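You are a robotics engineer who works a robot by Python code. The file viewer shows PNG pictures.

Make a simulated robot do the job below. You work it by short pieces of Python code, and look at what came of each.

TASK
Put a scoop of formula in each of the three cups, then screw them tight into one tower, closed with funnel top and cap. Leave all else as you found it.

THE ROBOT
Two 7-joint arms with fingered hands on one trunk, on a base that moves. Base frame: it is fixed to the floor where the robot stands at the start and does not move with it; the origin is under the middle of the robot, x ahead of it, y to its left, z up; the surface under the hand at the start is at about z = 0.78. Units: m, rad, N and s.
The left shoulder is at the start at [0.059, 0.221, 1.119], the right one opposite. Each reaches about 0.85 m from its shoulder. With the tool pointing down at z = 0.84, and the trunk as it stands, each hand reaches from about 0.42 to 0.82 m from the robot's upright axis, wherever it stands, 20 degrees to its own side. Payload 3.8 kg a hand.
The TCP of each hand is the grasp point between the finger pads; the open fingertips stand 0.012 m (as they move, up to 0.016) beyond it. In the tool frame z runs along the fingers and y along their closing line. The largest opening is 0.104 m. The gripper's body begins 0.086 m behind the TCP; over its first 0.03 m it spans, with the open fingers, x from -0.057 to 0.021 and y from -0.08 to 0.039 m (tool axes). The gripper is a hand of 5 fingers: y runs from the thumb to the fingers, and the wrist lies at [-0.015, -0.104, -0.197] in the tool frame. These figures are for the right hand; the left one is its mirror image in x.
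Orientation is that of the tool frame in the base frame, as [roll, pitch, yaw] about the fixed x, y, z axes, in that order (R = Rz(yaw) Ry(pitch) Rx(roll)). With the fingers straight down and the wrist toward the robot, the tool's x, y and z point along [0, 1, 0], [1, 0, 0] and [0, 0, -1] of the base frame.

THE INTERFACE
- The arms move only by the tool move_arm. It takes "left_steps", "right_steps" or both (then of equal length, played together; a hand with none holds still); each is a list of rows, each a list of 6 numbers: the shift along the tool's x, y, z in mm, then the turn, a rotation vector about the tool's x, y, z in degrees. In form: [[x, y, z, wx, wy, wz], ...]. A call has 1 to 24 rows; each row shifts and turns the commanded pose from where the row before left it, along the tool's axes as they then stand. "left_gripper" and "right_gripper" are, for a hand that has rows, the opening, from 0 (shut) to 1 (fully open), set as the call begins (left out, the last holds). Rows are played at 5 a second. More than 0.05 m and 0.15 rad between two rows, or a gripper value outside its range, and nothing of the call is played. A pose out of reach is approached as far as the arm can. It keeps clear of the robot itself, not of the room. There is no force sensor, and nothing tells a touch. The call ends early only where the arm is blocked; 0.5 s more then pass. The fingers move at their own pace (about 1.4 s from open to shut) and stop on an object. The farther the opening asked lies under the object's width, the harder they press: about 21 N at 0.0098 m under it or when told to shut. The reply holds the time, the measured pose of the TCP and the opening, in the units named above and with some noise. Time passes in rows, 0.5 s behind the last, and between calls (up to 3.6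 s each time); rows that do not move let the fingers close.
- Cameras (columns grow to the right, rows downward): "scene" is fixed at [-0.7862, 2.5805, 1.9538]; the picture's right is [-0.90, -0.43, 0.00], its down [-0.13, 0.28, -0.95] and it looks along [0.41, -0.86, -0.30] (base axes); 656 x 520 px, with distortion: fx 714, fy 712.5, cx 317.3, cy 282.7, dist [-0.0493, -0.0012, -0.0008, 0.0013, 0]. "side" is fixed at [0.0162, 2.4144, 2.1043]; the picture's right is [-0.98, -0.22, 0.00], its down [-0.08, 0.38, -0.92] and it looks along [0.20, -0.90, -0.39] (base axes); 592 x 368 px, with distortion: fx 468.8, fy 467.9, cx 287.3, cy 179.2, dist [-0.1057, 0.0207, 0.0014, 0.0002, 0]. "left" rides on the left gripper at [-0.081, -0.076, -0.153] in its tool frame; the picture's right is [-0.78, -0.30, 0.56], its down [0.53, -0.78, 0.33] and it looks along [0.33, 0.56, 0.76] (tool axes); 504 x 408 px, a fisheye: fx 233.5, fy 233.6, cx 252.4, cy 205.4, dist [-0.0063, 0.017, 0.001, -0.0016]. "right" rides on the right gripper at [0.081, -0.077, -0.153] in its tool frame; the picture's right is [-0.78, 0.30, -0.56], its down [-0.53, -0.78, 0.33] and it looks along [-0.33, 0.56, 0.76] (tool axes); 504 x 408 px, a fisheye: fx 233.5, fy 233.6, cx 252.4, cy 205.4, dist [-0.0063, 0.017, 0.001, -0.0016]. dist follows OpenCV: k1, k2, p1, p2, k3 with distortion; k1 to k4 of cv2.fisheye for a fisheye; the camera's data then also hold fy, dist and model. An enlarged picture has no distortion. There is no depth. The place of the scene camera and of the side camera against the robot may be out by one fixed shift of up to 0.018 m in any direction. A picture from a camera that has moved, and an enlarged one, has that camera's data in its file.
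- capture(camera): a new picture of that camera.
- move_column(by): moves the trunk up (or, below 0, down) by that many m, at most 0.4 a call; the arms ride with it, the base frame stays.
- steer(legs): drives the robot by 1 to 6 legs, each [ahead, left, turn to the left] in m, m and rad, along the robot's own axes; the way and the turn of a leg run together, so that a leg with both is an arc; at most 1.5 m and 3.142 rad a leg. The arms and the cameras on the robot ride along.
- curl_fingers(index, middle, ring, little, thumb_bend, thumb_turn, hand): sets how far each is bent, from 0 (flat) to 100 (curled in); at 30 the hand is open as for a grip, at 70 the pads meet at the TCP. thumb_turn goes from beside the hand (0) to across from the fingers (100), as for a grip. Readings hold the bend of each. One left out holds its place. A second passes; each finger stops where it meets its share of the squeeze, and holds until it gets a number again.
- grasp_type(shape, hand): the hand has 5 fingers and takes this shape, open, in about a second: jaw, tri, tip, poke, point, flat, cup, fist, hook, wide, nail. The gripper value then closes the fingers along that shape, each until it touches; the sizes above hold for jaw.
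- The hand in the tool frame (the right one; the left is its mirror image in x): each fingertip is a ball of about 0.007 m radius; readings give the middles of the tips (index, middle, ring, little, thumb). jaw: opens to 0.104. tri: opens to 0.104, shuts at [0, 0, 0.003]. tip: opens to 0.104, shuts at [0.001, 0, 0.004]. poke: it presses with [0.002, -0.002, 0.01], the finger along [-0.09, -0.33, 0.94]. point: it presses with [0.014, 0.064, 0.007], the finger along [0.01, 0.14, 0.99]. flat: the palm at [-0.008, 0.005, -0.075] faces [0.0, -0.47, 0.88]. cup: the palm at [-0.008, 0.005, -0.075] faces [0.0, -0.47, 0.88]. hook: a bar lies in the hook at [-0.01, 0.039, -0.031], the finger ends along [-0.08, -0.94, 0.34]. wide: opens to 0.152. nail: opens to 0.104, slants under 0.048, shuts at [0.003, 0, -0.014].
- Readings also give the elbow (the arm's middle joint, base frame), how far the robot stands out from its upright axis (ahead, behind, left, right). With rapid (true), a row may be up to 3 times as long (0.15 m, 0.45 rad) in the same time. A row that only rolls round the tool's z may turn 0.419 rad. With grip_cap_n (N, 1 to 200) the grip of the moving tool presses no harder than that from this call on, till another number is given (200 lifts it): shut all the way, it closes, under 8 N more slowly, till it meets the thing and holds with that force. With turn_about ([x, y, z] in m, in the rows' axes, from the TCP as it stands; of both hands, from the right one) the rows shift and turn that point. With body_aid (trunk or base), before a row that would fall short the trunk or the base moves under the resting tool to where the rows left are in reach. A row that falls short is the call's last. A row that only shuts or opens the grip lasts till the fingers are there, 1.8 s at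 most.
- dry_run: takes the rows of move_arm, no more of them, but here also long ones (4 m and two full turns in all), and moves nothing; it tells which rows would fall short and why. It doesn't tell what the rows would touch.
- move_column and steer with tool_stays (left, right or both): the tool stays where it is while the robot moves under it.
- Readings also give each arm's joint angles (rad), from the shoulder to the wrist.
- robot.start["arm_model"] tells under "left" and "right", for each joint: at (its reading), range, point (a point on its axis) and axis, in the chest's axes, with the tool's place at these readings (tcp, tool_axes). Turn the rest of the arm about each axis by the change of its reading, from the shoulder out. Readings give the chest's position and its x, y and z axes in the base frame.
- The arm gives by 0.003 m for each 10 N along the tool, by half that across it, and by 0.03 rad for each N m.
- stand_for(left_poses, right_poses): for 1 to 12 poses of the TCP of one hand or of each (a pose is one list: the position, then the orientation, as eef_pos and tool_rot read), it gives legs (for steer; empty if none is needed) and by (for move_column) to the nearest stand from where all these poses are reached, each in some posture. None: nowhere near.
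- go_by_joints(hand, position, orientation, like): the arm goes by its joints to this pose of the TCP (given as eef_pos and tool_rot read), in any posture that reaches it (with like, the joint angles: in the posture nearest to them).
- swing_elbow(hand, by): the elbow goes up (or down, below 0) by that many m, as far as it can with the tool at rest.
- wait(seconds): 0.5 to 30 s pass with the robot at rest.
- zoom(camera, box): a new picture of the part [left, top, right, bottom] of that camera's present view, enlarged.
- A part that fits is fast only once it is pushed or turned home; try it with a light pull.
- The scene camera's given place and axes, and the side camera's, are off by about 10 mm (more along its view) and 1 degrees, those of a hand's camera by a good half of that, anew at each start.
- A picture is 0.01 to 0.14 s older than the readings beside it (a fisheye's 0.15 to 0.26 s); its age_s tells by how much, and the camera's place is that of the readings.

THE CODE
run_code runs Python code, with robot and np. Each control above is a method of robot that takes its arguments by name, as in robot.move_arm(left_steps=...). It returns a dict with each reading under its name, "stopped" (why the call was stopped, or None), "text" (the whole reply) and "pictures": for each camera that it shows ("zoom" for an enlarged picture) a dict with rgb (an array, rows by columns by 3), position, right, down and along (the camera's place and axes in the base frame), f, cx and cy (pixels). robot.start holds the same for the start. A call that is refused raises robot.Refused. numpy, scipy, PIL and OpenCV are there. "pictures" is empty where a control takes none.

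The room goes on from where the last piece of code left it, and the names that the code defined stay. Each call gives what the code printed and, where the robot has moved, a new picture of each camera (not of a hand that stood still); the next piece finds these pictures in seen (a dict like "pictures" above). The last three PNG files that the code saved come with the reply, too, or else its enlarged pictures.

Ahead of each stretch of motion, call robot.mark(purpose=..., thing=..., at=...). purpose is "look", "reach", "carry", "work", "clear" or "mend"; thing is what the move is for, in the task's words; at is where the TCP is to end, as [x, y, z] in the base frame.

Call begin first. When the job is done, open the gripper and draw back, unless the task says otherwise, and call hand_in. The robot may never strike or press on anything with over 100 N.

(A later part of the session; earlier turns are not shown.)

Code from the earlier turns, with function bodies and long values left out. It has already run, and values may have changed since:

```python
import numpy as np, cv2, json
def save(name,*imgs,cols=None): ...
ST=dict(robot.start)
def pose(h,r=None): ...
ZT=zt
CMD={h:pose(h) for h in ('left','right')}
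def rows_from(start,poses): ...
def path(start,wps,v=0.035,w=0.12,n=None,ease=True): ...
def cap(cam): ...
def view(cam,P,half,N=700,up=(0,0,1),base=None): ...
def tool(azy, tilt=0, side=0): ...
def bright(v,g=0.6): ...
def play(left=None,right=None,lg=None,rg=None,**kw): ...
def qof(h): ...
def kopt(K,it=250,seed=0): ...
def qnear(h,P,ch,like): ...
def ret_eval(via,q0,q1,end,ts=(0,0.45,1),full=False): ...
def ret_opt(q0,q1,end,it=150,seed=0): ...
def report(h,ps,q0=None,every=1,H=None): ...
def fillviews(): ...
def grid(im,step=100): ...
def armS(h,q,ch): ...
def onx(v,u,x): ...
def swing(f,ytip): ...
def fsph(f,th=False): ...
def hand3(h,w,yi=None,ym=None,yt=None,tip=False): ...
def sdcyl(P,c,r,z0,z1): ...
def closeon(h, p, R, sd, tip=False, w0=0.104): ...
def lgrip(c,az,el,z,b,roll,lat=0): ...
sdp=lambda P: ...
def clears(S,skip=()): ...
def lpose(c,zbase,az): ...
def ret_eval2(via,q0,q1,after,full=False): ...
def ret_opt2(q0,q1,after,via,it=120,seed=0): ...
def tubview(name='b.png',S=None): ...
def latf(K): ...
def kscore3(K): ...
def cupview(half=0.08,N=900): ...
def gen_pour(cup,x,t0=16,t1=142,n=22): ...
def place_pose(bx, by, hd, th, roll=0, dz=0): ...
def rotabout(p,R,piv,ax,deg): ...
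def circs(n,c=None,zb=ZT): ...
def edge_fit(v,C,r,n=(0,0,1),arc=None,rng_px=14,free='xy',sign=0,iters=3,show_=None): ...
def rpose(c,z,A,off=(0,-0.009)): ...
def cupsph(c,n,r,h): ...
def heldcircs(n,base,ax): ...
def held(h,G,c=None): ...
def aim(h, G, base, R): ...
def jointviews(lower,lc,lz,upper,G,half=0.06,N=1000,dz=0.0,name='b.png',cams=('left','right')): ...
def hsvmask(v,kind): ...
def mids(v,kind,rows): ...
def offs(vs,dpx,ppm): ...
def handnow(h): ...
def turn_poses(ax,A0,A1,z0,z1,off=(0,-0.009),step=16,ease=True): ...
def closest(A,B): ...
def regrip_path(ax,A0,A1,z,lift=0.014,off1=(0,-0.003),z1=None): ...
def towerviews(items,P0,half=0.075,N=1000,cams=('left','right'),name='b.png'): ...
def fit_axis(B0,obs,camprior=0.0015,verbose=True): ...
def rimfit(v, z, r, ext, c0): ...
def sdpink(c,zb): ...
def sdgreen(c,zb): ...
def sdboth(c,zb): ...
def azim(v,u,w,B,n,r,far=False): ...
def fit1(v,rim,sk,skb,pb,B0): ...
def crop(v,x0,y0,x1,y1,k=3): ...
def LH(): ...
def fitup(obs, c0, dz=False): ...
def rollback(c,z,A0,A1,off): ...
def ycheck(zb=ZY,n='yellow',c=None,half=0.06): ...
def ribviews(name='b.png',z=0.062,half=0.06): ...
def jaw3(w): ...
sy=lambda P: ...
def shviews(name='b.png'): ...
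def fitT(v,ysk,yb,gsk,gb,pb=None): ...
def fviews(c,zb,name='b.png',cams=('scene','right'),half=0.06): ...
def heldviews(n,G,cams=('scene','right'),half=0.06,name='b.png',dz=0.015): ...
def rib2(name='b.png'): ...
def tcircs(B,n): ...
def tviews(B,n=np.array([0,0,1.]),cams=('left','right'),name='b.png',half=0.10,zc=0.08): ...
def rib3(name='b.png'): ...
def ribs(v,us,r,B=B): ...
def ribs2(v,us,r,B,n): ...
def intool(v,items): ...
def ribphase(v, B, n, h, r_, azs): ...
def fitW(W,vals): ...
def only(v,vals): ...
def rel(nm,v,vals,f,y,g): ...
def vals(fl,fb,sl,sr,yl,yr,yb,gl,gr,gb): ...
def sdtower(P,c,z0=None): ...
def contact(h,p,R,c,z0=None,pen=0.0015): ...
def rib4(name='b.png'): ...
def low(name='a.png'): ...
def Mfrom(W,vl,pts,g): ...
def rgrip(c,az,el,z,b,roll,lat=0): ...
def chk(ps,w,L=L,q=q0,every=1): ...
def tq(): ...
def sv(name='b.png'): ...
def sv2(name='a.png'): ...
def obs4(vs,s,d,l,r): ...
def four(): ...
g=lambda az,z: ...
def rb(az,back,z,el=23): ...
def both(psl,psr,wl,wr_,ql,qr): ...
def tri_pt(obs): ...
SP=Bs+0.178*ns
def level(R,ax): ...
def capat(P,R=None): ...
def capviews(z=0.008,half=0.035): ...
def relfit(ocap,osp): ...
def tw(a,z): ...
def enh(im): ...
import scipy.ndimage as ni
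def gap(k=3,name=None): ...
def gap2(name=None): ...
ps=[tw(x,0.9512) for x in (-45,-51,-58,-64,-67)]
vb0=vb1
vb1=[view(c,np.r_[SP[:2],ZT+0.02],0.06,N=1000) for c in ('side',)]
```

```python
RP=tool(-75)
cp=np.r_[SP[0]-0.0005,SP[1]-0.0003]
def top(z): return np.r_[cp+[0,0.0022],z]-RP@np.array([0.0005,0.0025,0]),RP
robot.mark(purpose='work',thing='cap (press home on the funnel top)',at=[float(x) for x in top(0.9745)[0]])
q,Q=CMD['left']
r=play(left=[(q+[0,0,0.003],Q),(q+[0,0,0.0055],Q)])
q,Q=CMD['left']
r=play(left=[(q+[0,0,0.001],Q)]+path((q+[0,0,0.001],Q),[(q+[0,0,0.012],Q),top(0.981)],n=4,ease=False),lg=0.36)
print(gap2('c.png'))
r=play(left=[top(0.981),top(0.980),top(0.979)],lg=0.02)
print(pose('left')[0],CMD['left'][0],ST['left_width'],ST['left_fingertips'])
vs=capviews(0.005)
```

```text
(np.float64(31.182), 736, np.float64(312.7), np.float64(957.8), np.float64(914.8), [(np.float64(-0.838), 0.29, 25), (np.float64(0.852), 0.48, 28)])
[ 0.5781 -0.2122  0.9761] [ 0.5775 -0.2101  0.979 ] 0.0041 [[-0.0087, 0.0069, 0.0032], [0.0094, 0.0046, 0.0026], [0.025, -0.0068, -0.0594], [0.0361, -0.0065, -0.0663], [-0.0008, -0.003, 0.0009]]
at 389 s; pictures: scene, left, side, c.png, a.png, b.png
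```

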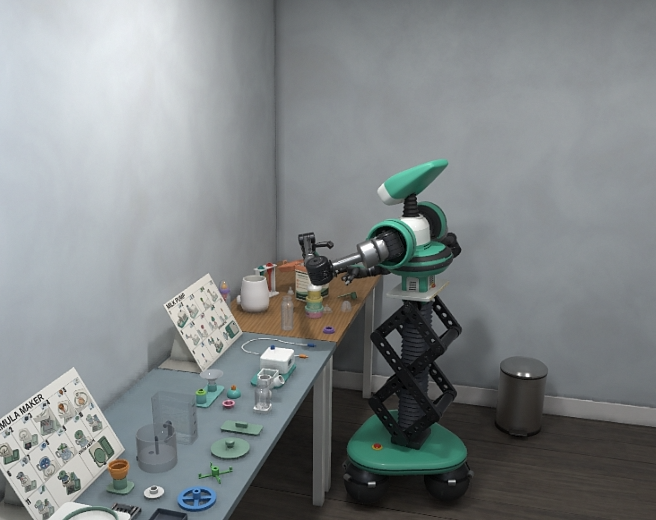

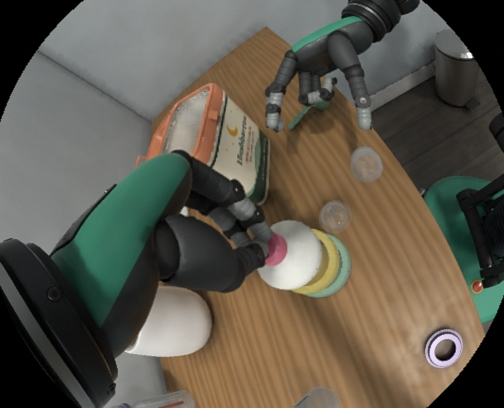

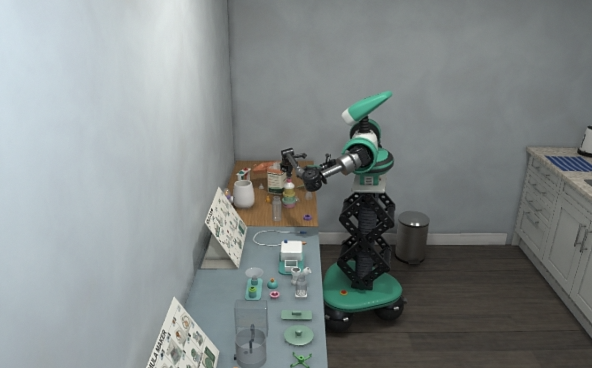

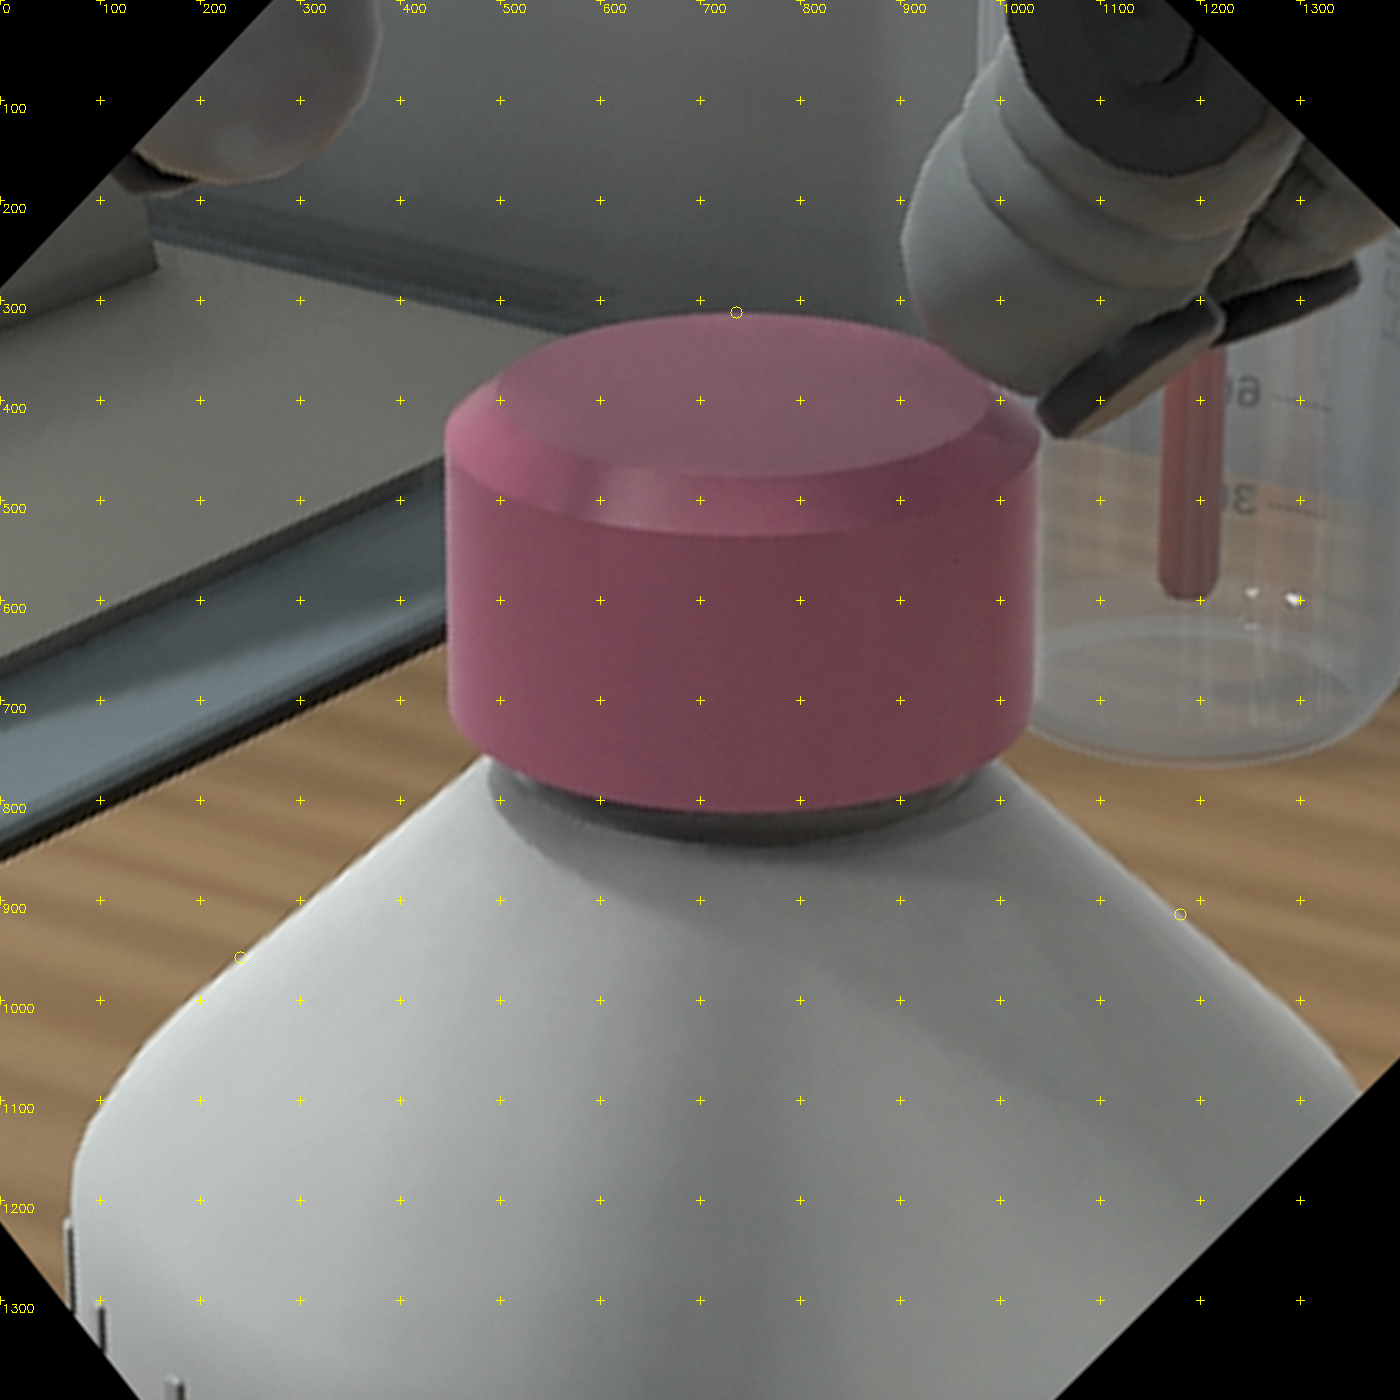

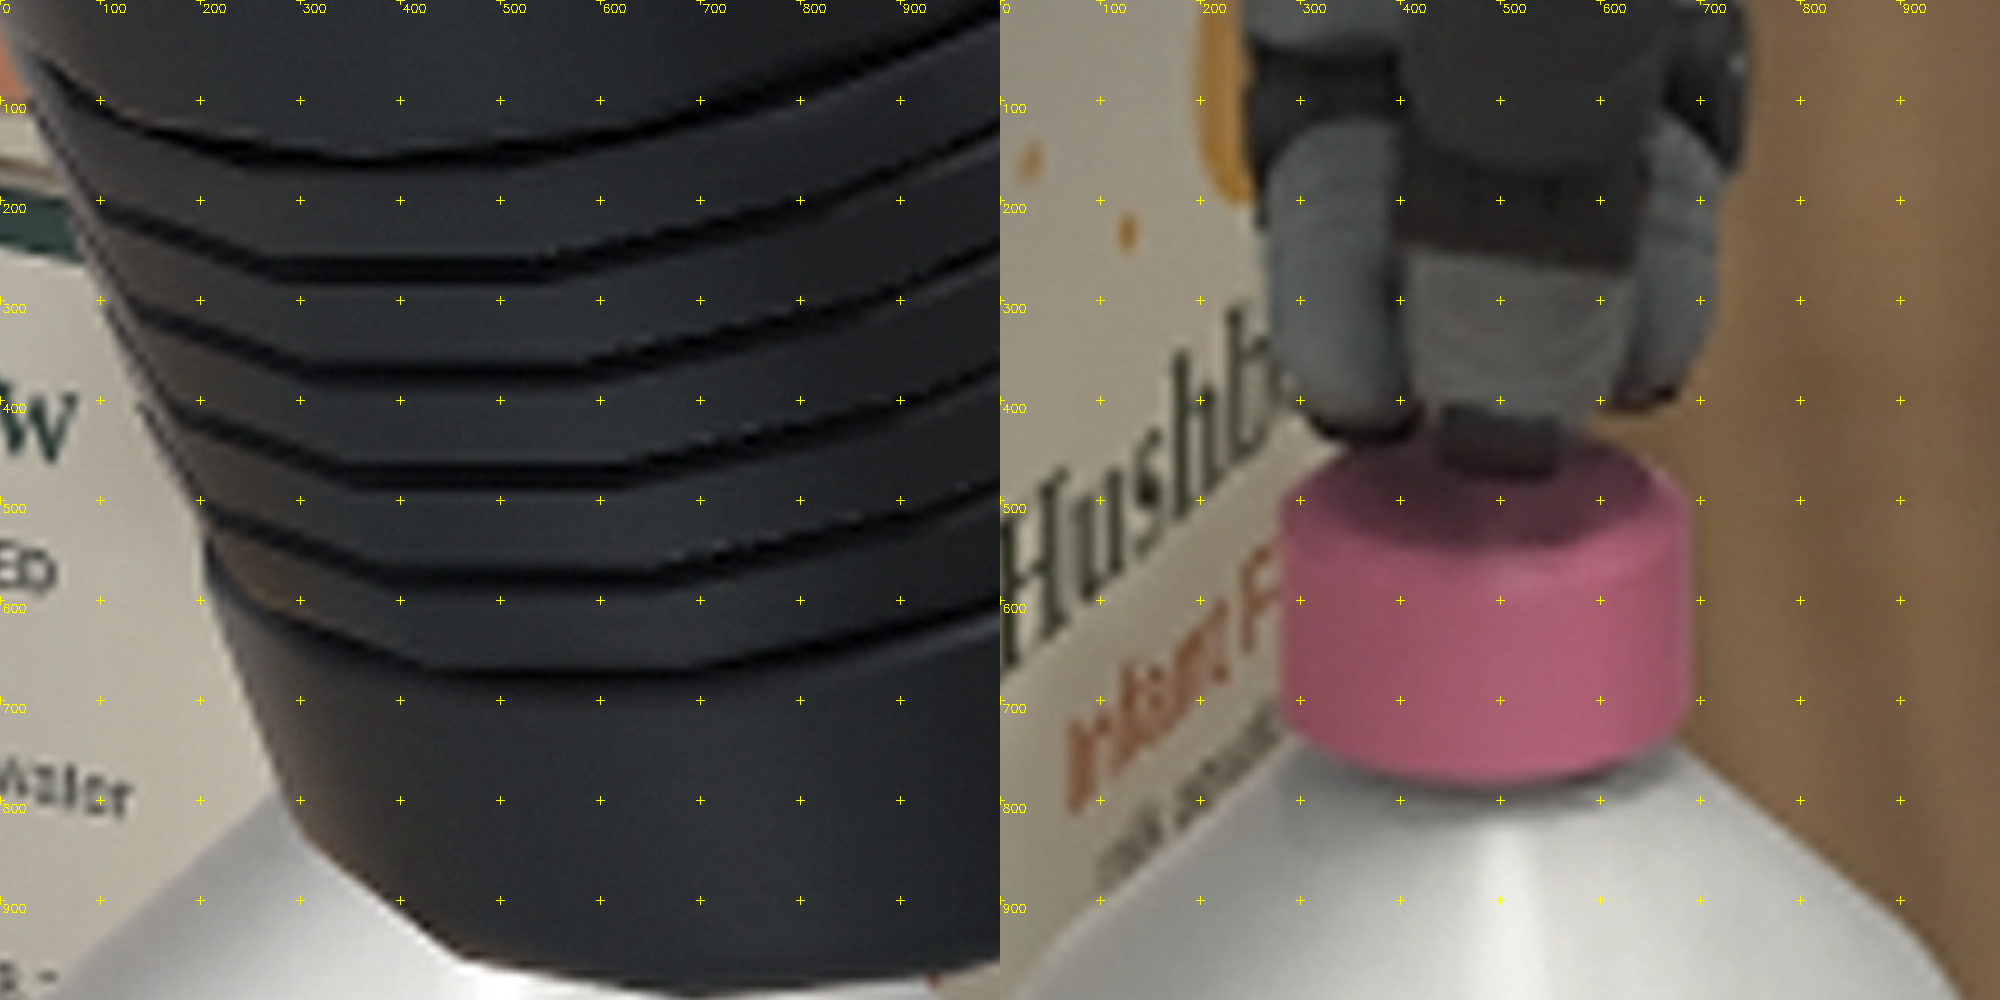

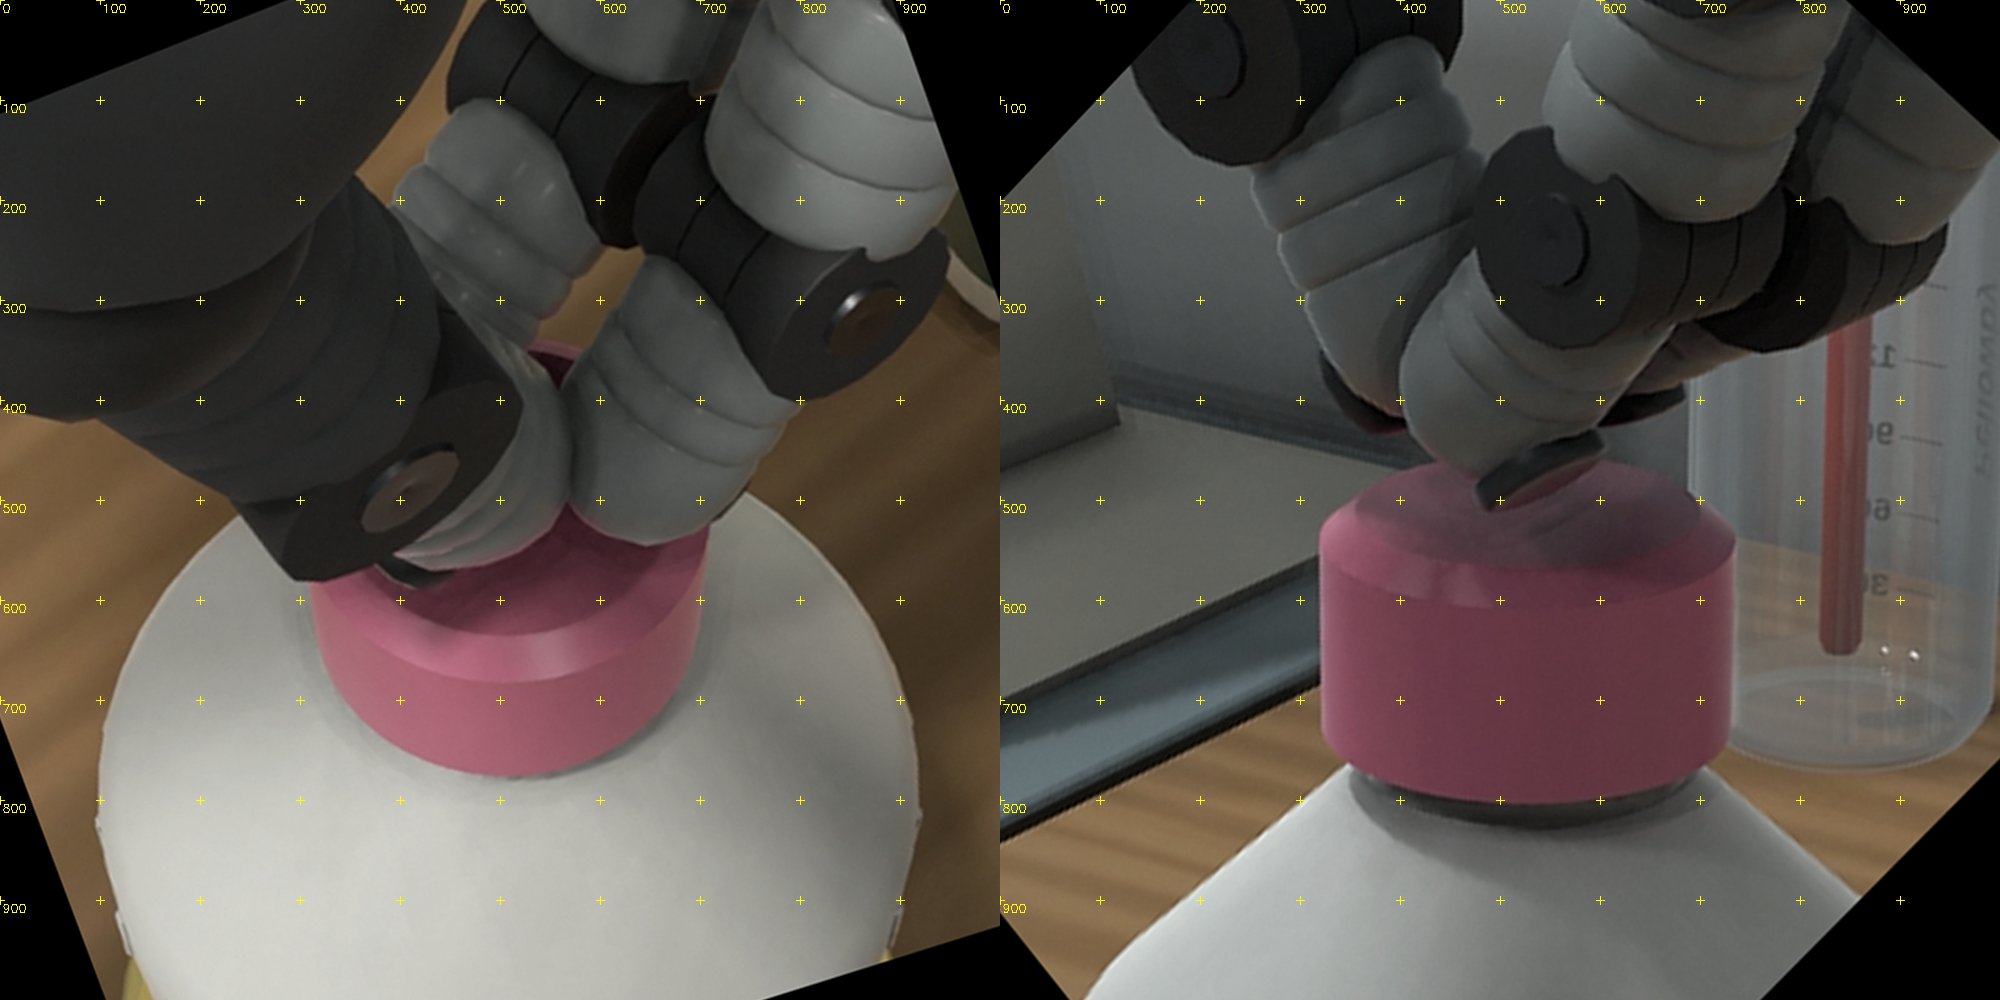

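```python
cp=cp+[0.0012,0.0]
r=play(left=[top(z) for z in (0.9765,0.973,0.9695,0.966,0.9635)])
print(pose('left')[0],CMD['left'][0],ST['left_width'],ST['left_fingertips'])
vs=[view(c,SP+[0,0,0.005],0.035,N=1000) for c in ('side','right')]
save('a.png',*[grid(bright(v,0.9)['rgb'].copy()) for v in vs])
```

```text
[ 0.5794 -0.2137  0.9727] [ 0.5787 -0.2101  0.9635] 0.0017 [[-0.008, 0.0056, 0.003], [0.0085, 0.0069, 0.0033], [0.0261, -0.0073, -0.0558], [0.0358, -0.0077, -0.0622], [0.0005, -0.0088, 0.0029]]
at 390 s; pictures: scene, left, side, a.png
```

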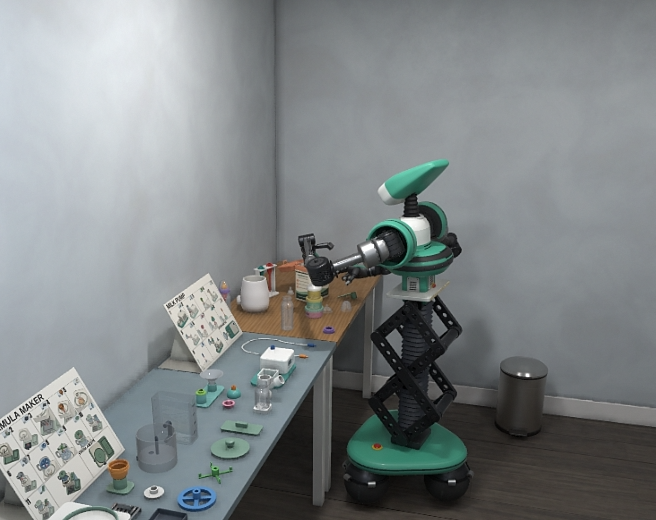

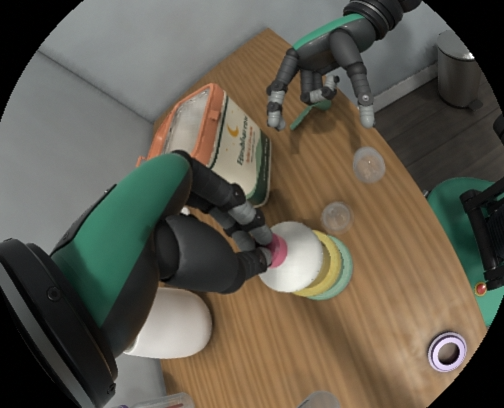

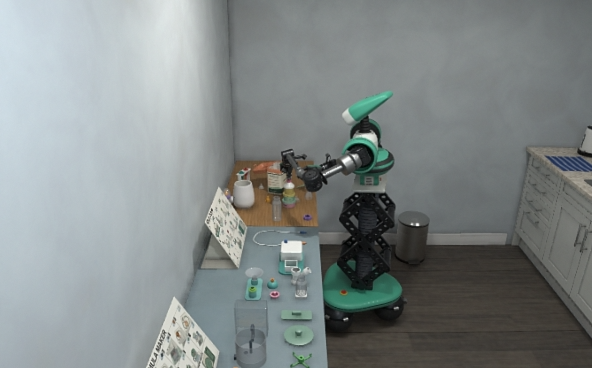

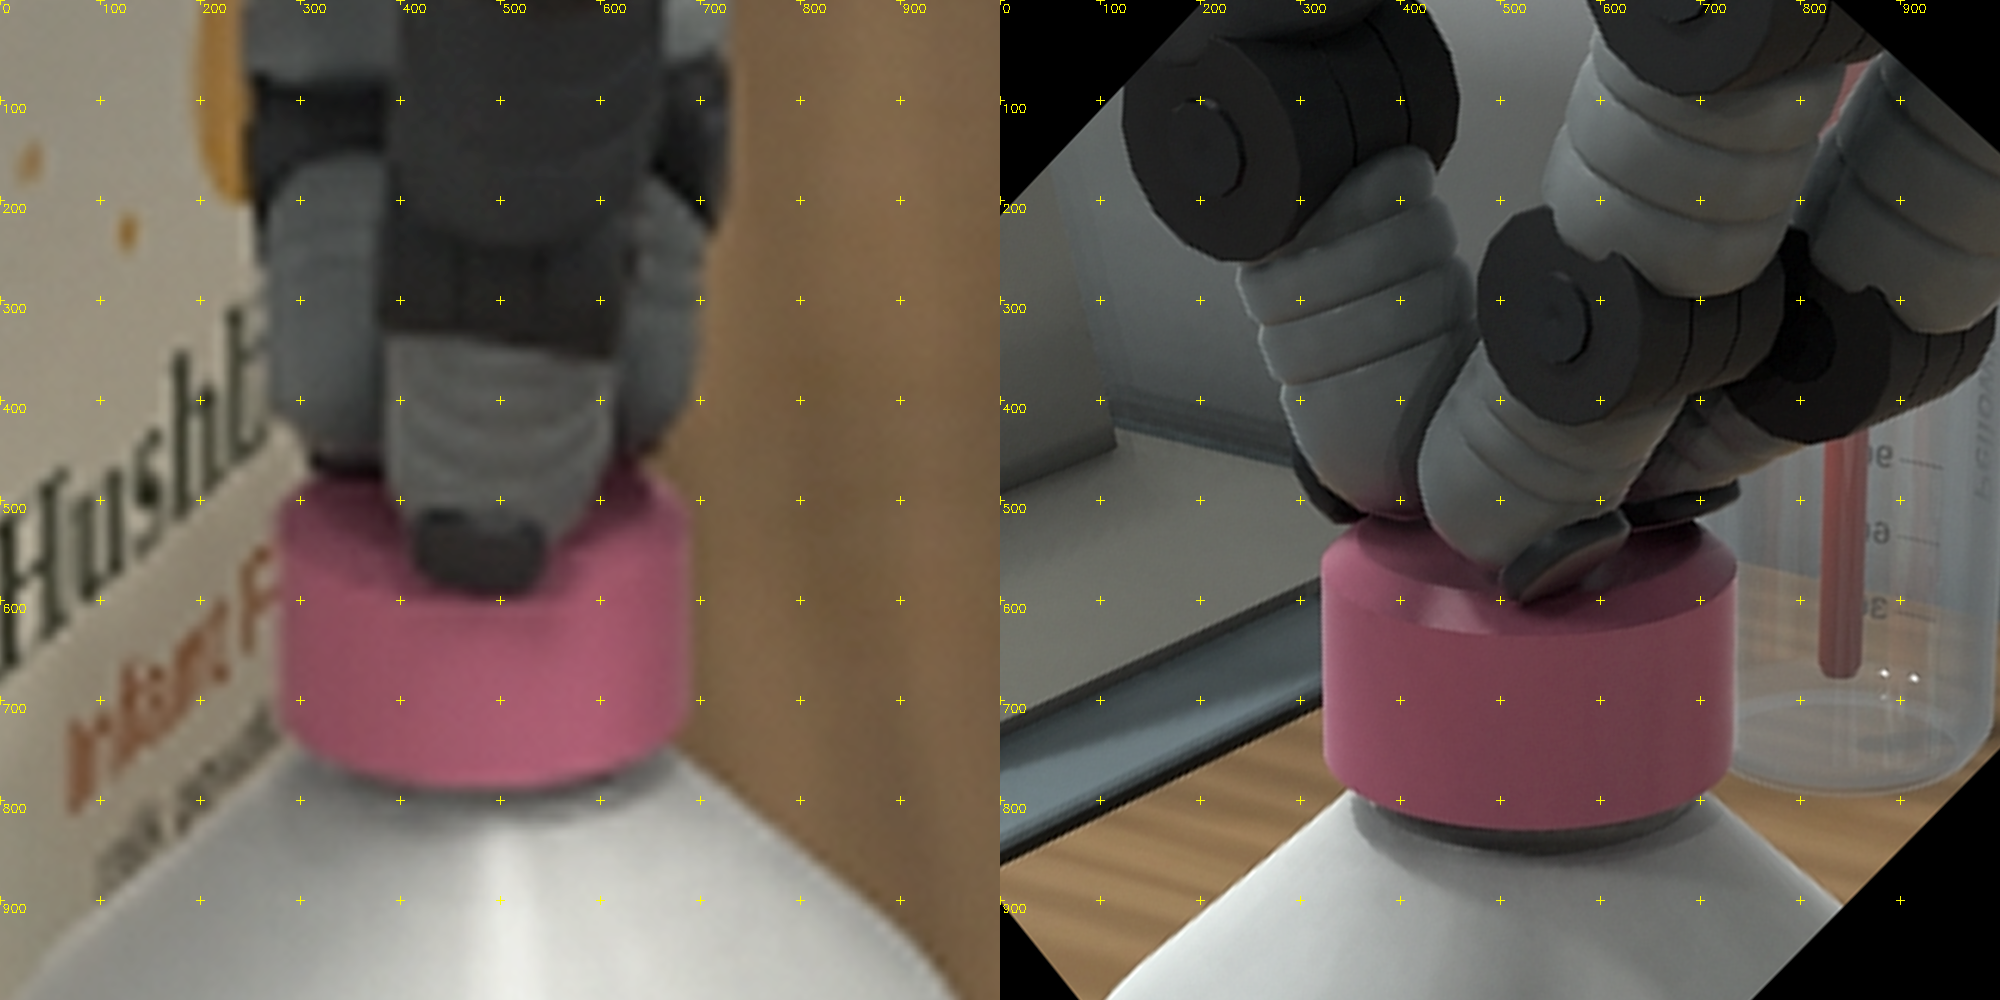

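```python
END=(np.array([0.53,-0.075,1.04]),tool(-60))
ps1=[top(z) for z in (0.969,0.977,0.988)]
ps2=path(ps1[-1],[(top(1.008)[0]+[-0.003,0.008,0],RP),END],v=0.028)
ol,orr=both(ps2,[CMD['right']],0.104,0.09,qof('left'),qof('right'))
robot.mark(purpose='clear',thing='tower of cups',at=[float(x) for x in END[0]])
r=play(left=ps1)
r=play(left=ps2,lg=1.0)
print(pose('left')[0],pose('right')[0],ST['left_width'],ST['right_width'])
print(gap2())
vs=[view(c,np.r_[SP[:2],ZT+0.09],0.12,N=1000) for c in ('scene','side','left','right')]
save('a.png',*[bright(v,0.85)['rgb'].copy() for v in vs[:2]])
save('b.png',*[bright(v,0.85)['rgb'].copy() for v in vs[2:]])
```

```text
0 L [ 0.578 -0.207  0.999] 50 [('tub', 107), ('bottle', 132)] ('bottle', 216) 0.74 | R 106 ('tub', 79) ('teat2', 181) 0.25 | LR 96
1 L [ 0.574 -0.198  1.012] 54 [('tub', 121), ('bottle', 134)] ('bottle', 227) 0.7 | R 106 ('tub', 79) ('teat2', 181) 0.25 | LR 109
2 L [ 0.569 -0.183  1.021] 57 [('bottle', 132), ('tub', 139)] ('pump', 232) 0.64 | R 106 ('tub', 79) ('teat2', 181) 0.25 | LR 127
3 L [ 0.562 -0.164  1.029] 63 [('bottle', 130), ('tub', 160)] ('pump', 234) 0.58 | R 106 ('tub', 79) ('teat2', 181) 0.25 | LR 147
4 L [ 0.554 -0.141  1.035] 69 [('bottle', 128), ('tub', 184)] ('pump', 238) 0.51 | R 106 ('tub', 79) ('teat2', 181) 0.25 | LR 170
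5 L [ 0.544 -0.114  1.038] 81 [('bottle', 128), ('tub', 212)] ('pump', 248) 0.44 | R 106 ('tub', 79) ('teat2', 181) 0.25 | LR 196
6 L [ 0.535 -0.089  1.04 ] 95 [('bottle', 131), ('tub', 237)] ('pump', 261) 0.39 | R 106 ('tub', 79) ('teat2', 181) 0.25 | LR 216
7 L [ 0.53  -0.075  1.04 ] 105 [('bottle', 133), ('purple', 241)] ('pump', 271) 0.36 | R 106 ('tub', 79) ('teat2', 181) 0.25 | LR 226
[ 0.529 -0.077  1.039] [ 0.5111 -0.3464  0.9287] 0.0978 0.0904
(np.float64(31.163), 719, np.float64(341.9), np.float64(968.4), np.float64(961.8), [(np.float64(-0.832), 0.35, 29), (np.float64(0.85), 0.46, 26)])
at 396 s; pictures: scene, left, side, a.png, b.png
```

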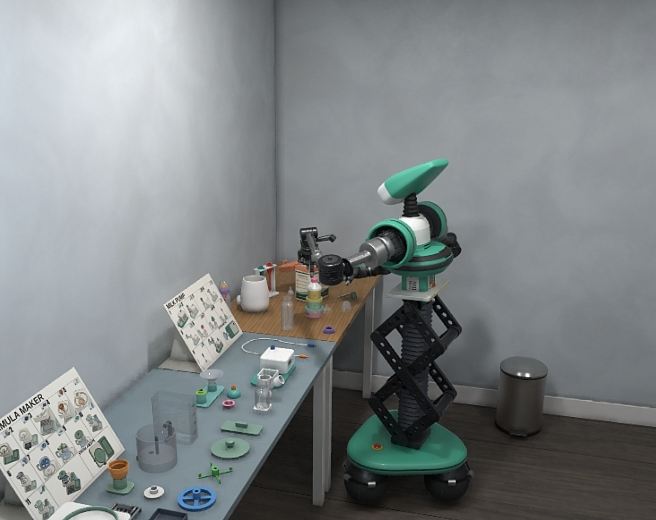

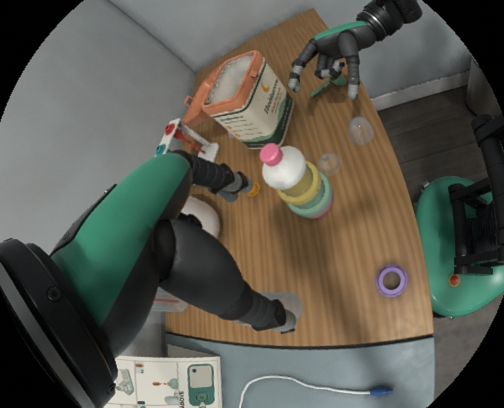

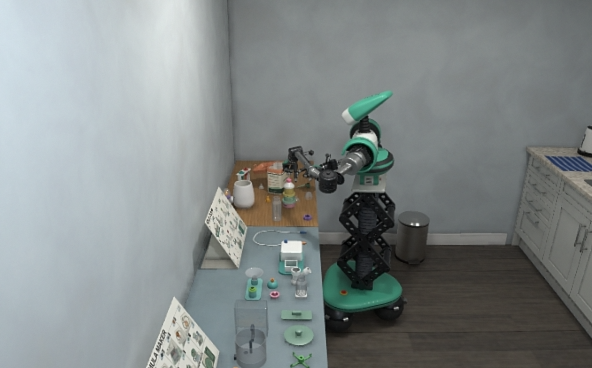

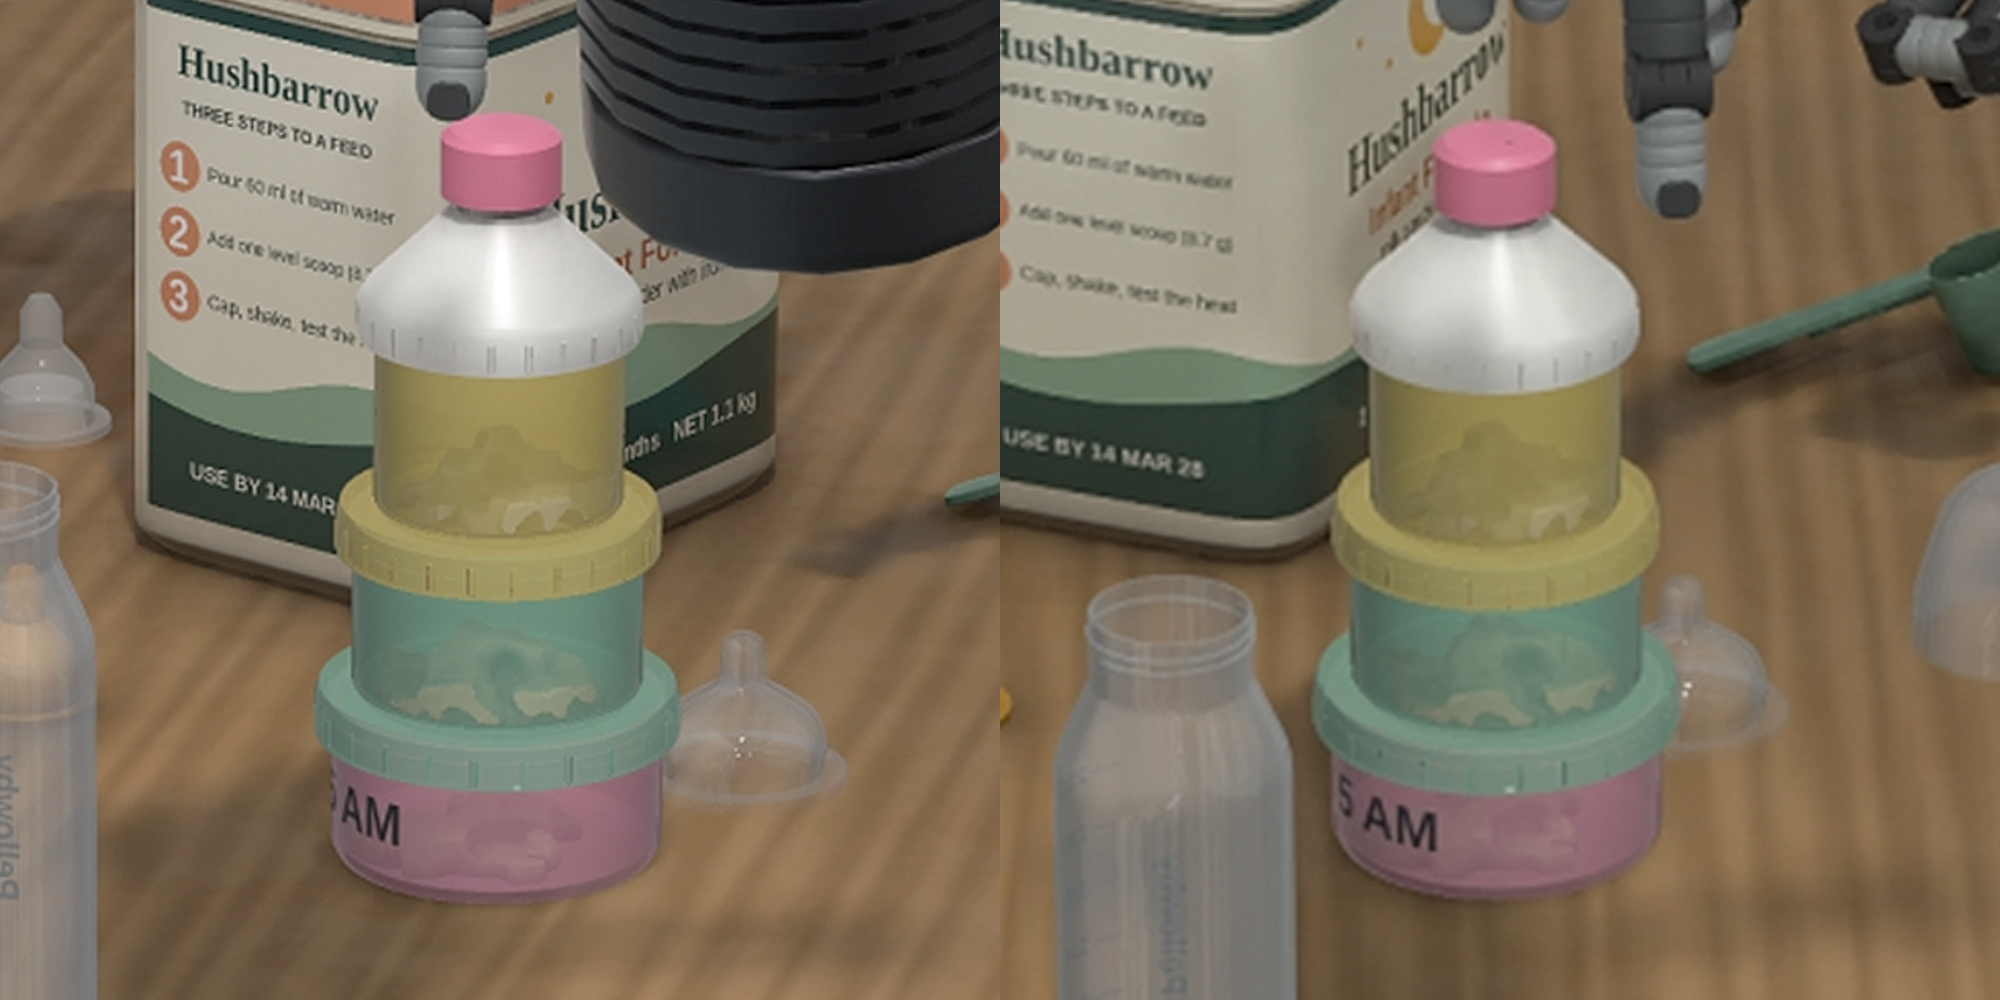

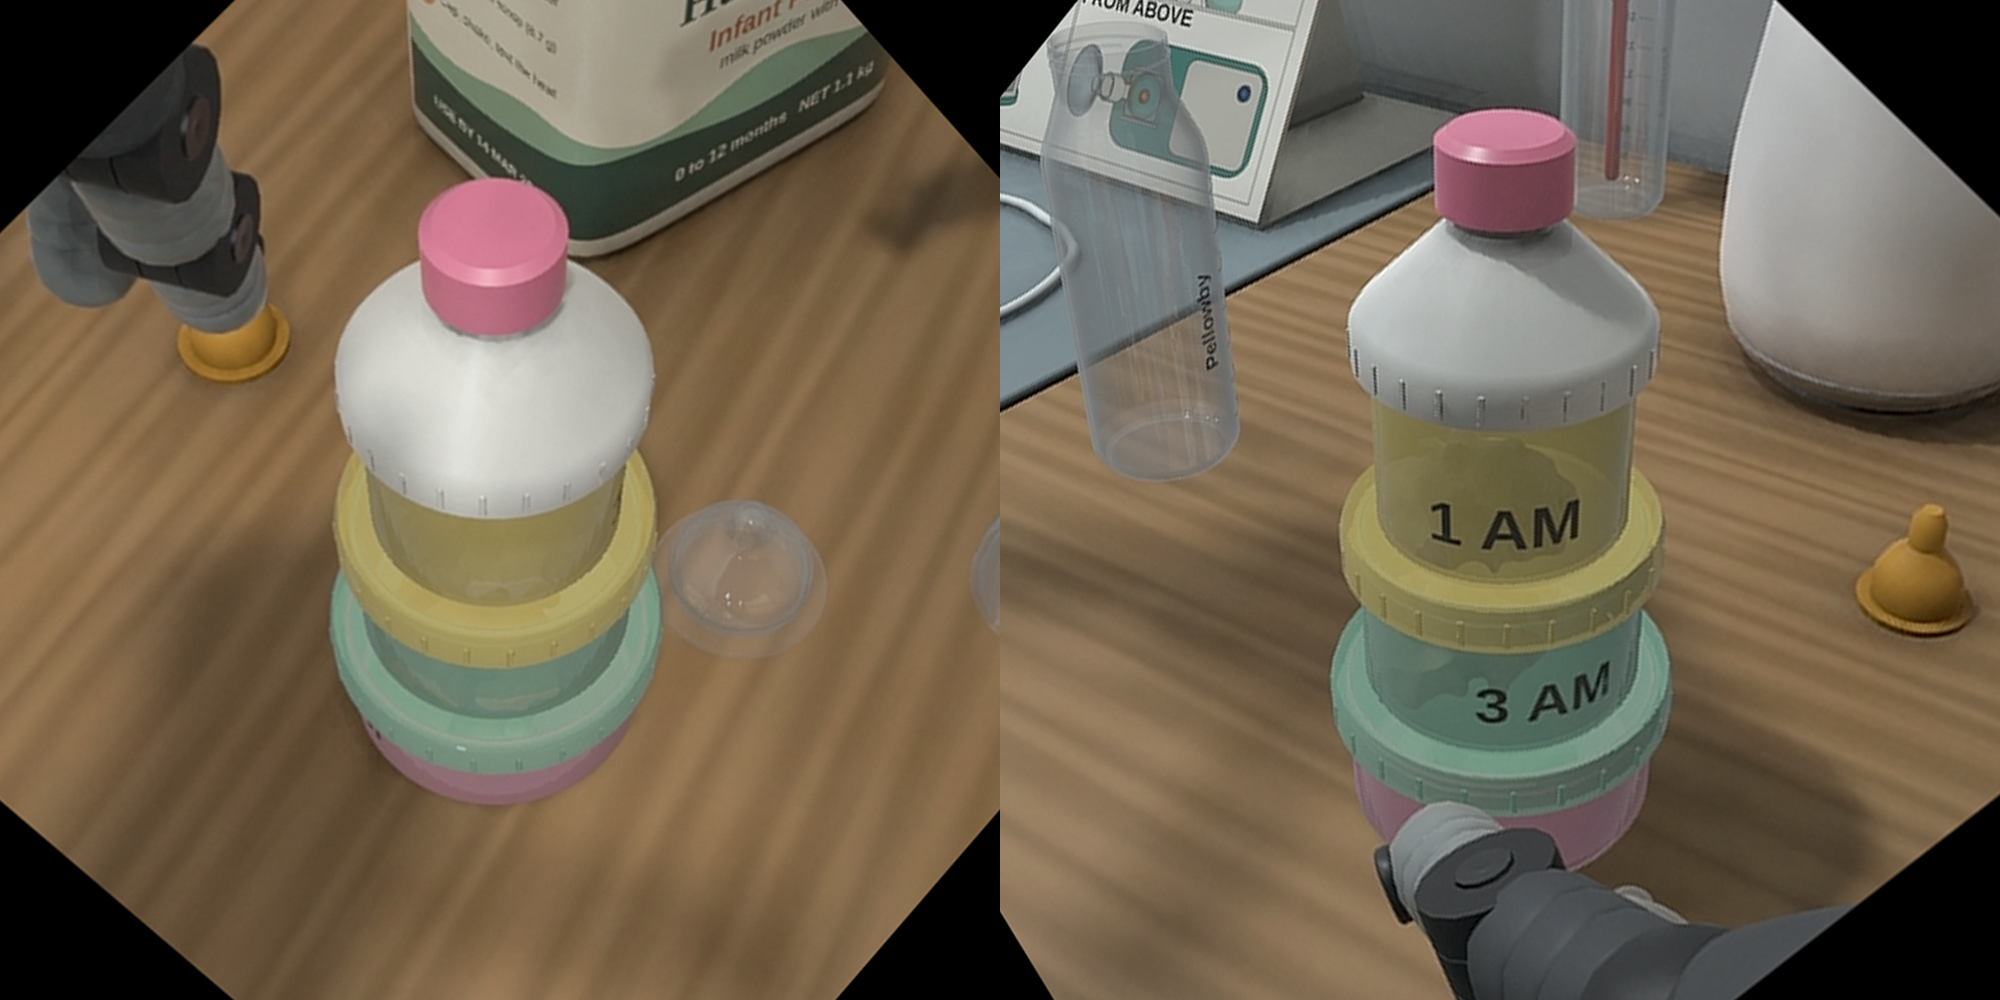

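```python
import cv2
rows=[]
for c,box in (('scene',(200,240,390,360)),('side',(215,145,335,245))):
    a0=robot.start['pictures'][c]['rgb']; a1=cap(c)['rgb']
    rows.append(np.hstack([cv2.resize(np.ascontiguousarray(a[box[1]:box[3],box[0]:box[2]]),(950,int(950*(box[3]-box[1])/(box[2]-box[0]))),interpolation=cv2.INTER_CUBIC) for a in (a0,a1)]))
save('a.png',np.vstack(rows))
v=view('left',(0.58,-0.28,ZT),0.26,N=1000); w=view('side',(0.60,-0.30,ZT+0.04),0.27,N=1000)
save('b.png',bright(v,0.85)['rgb'].copy(),bright(w,0.85)['rgb'].copy())
```

```text
at 400 s; pictures: a.png, b.png
```

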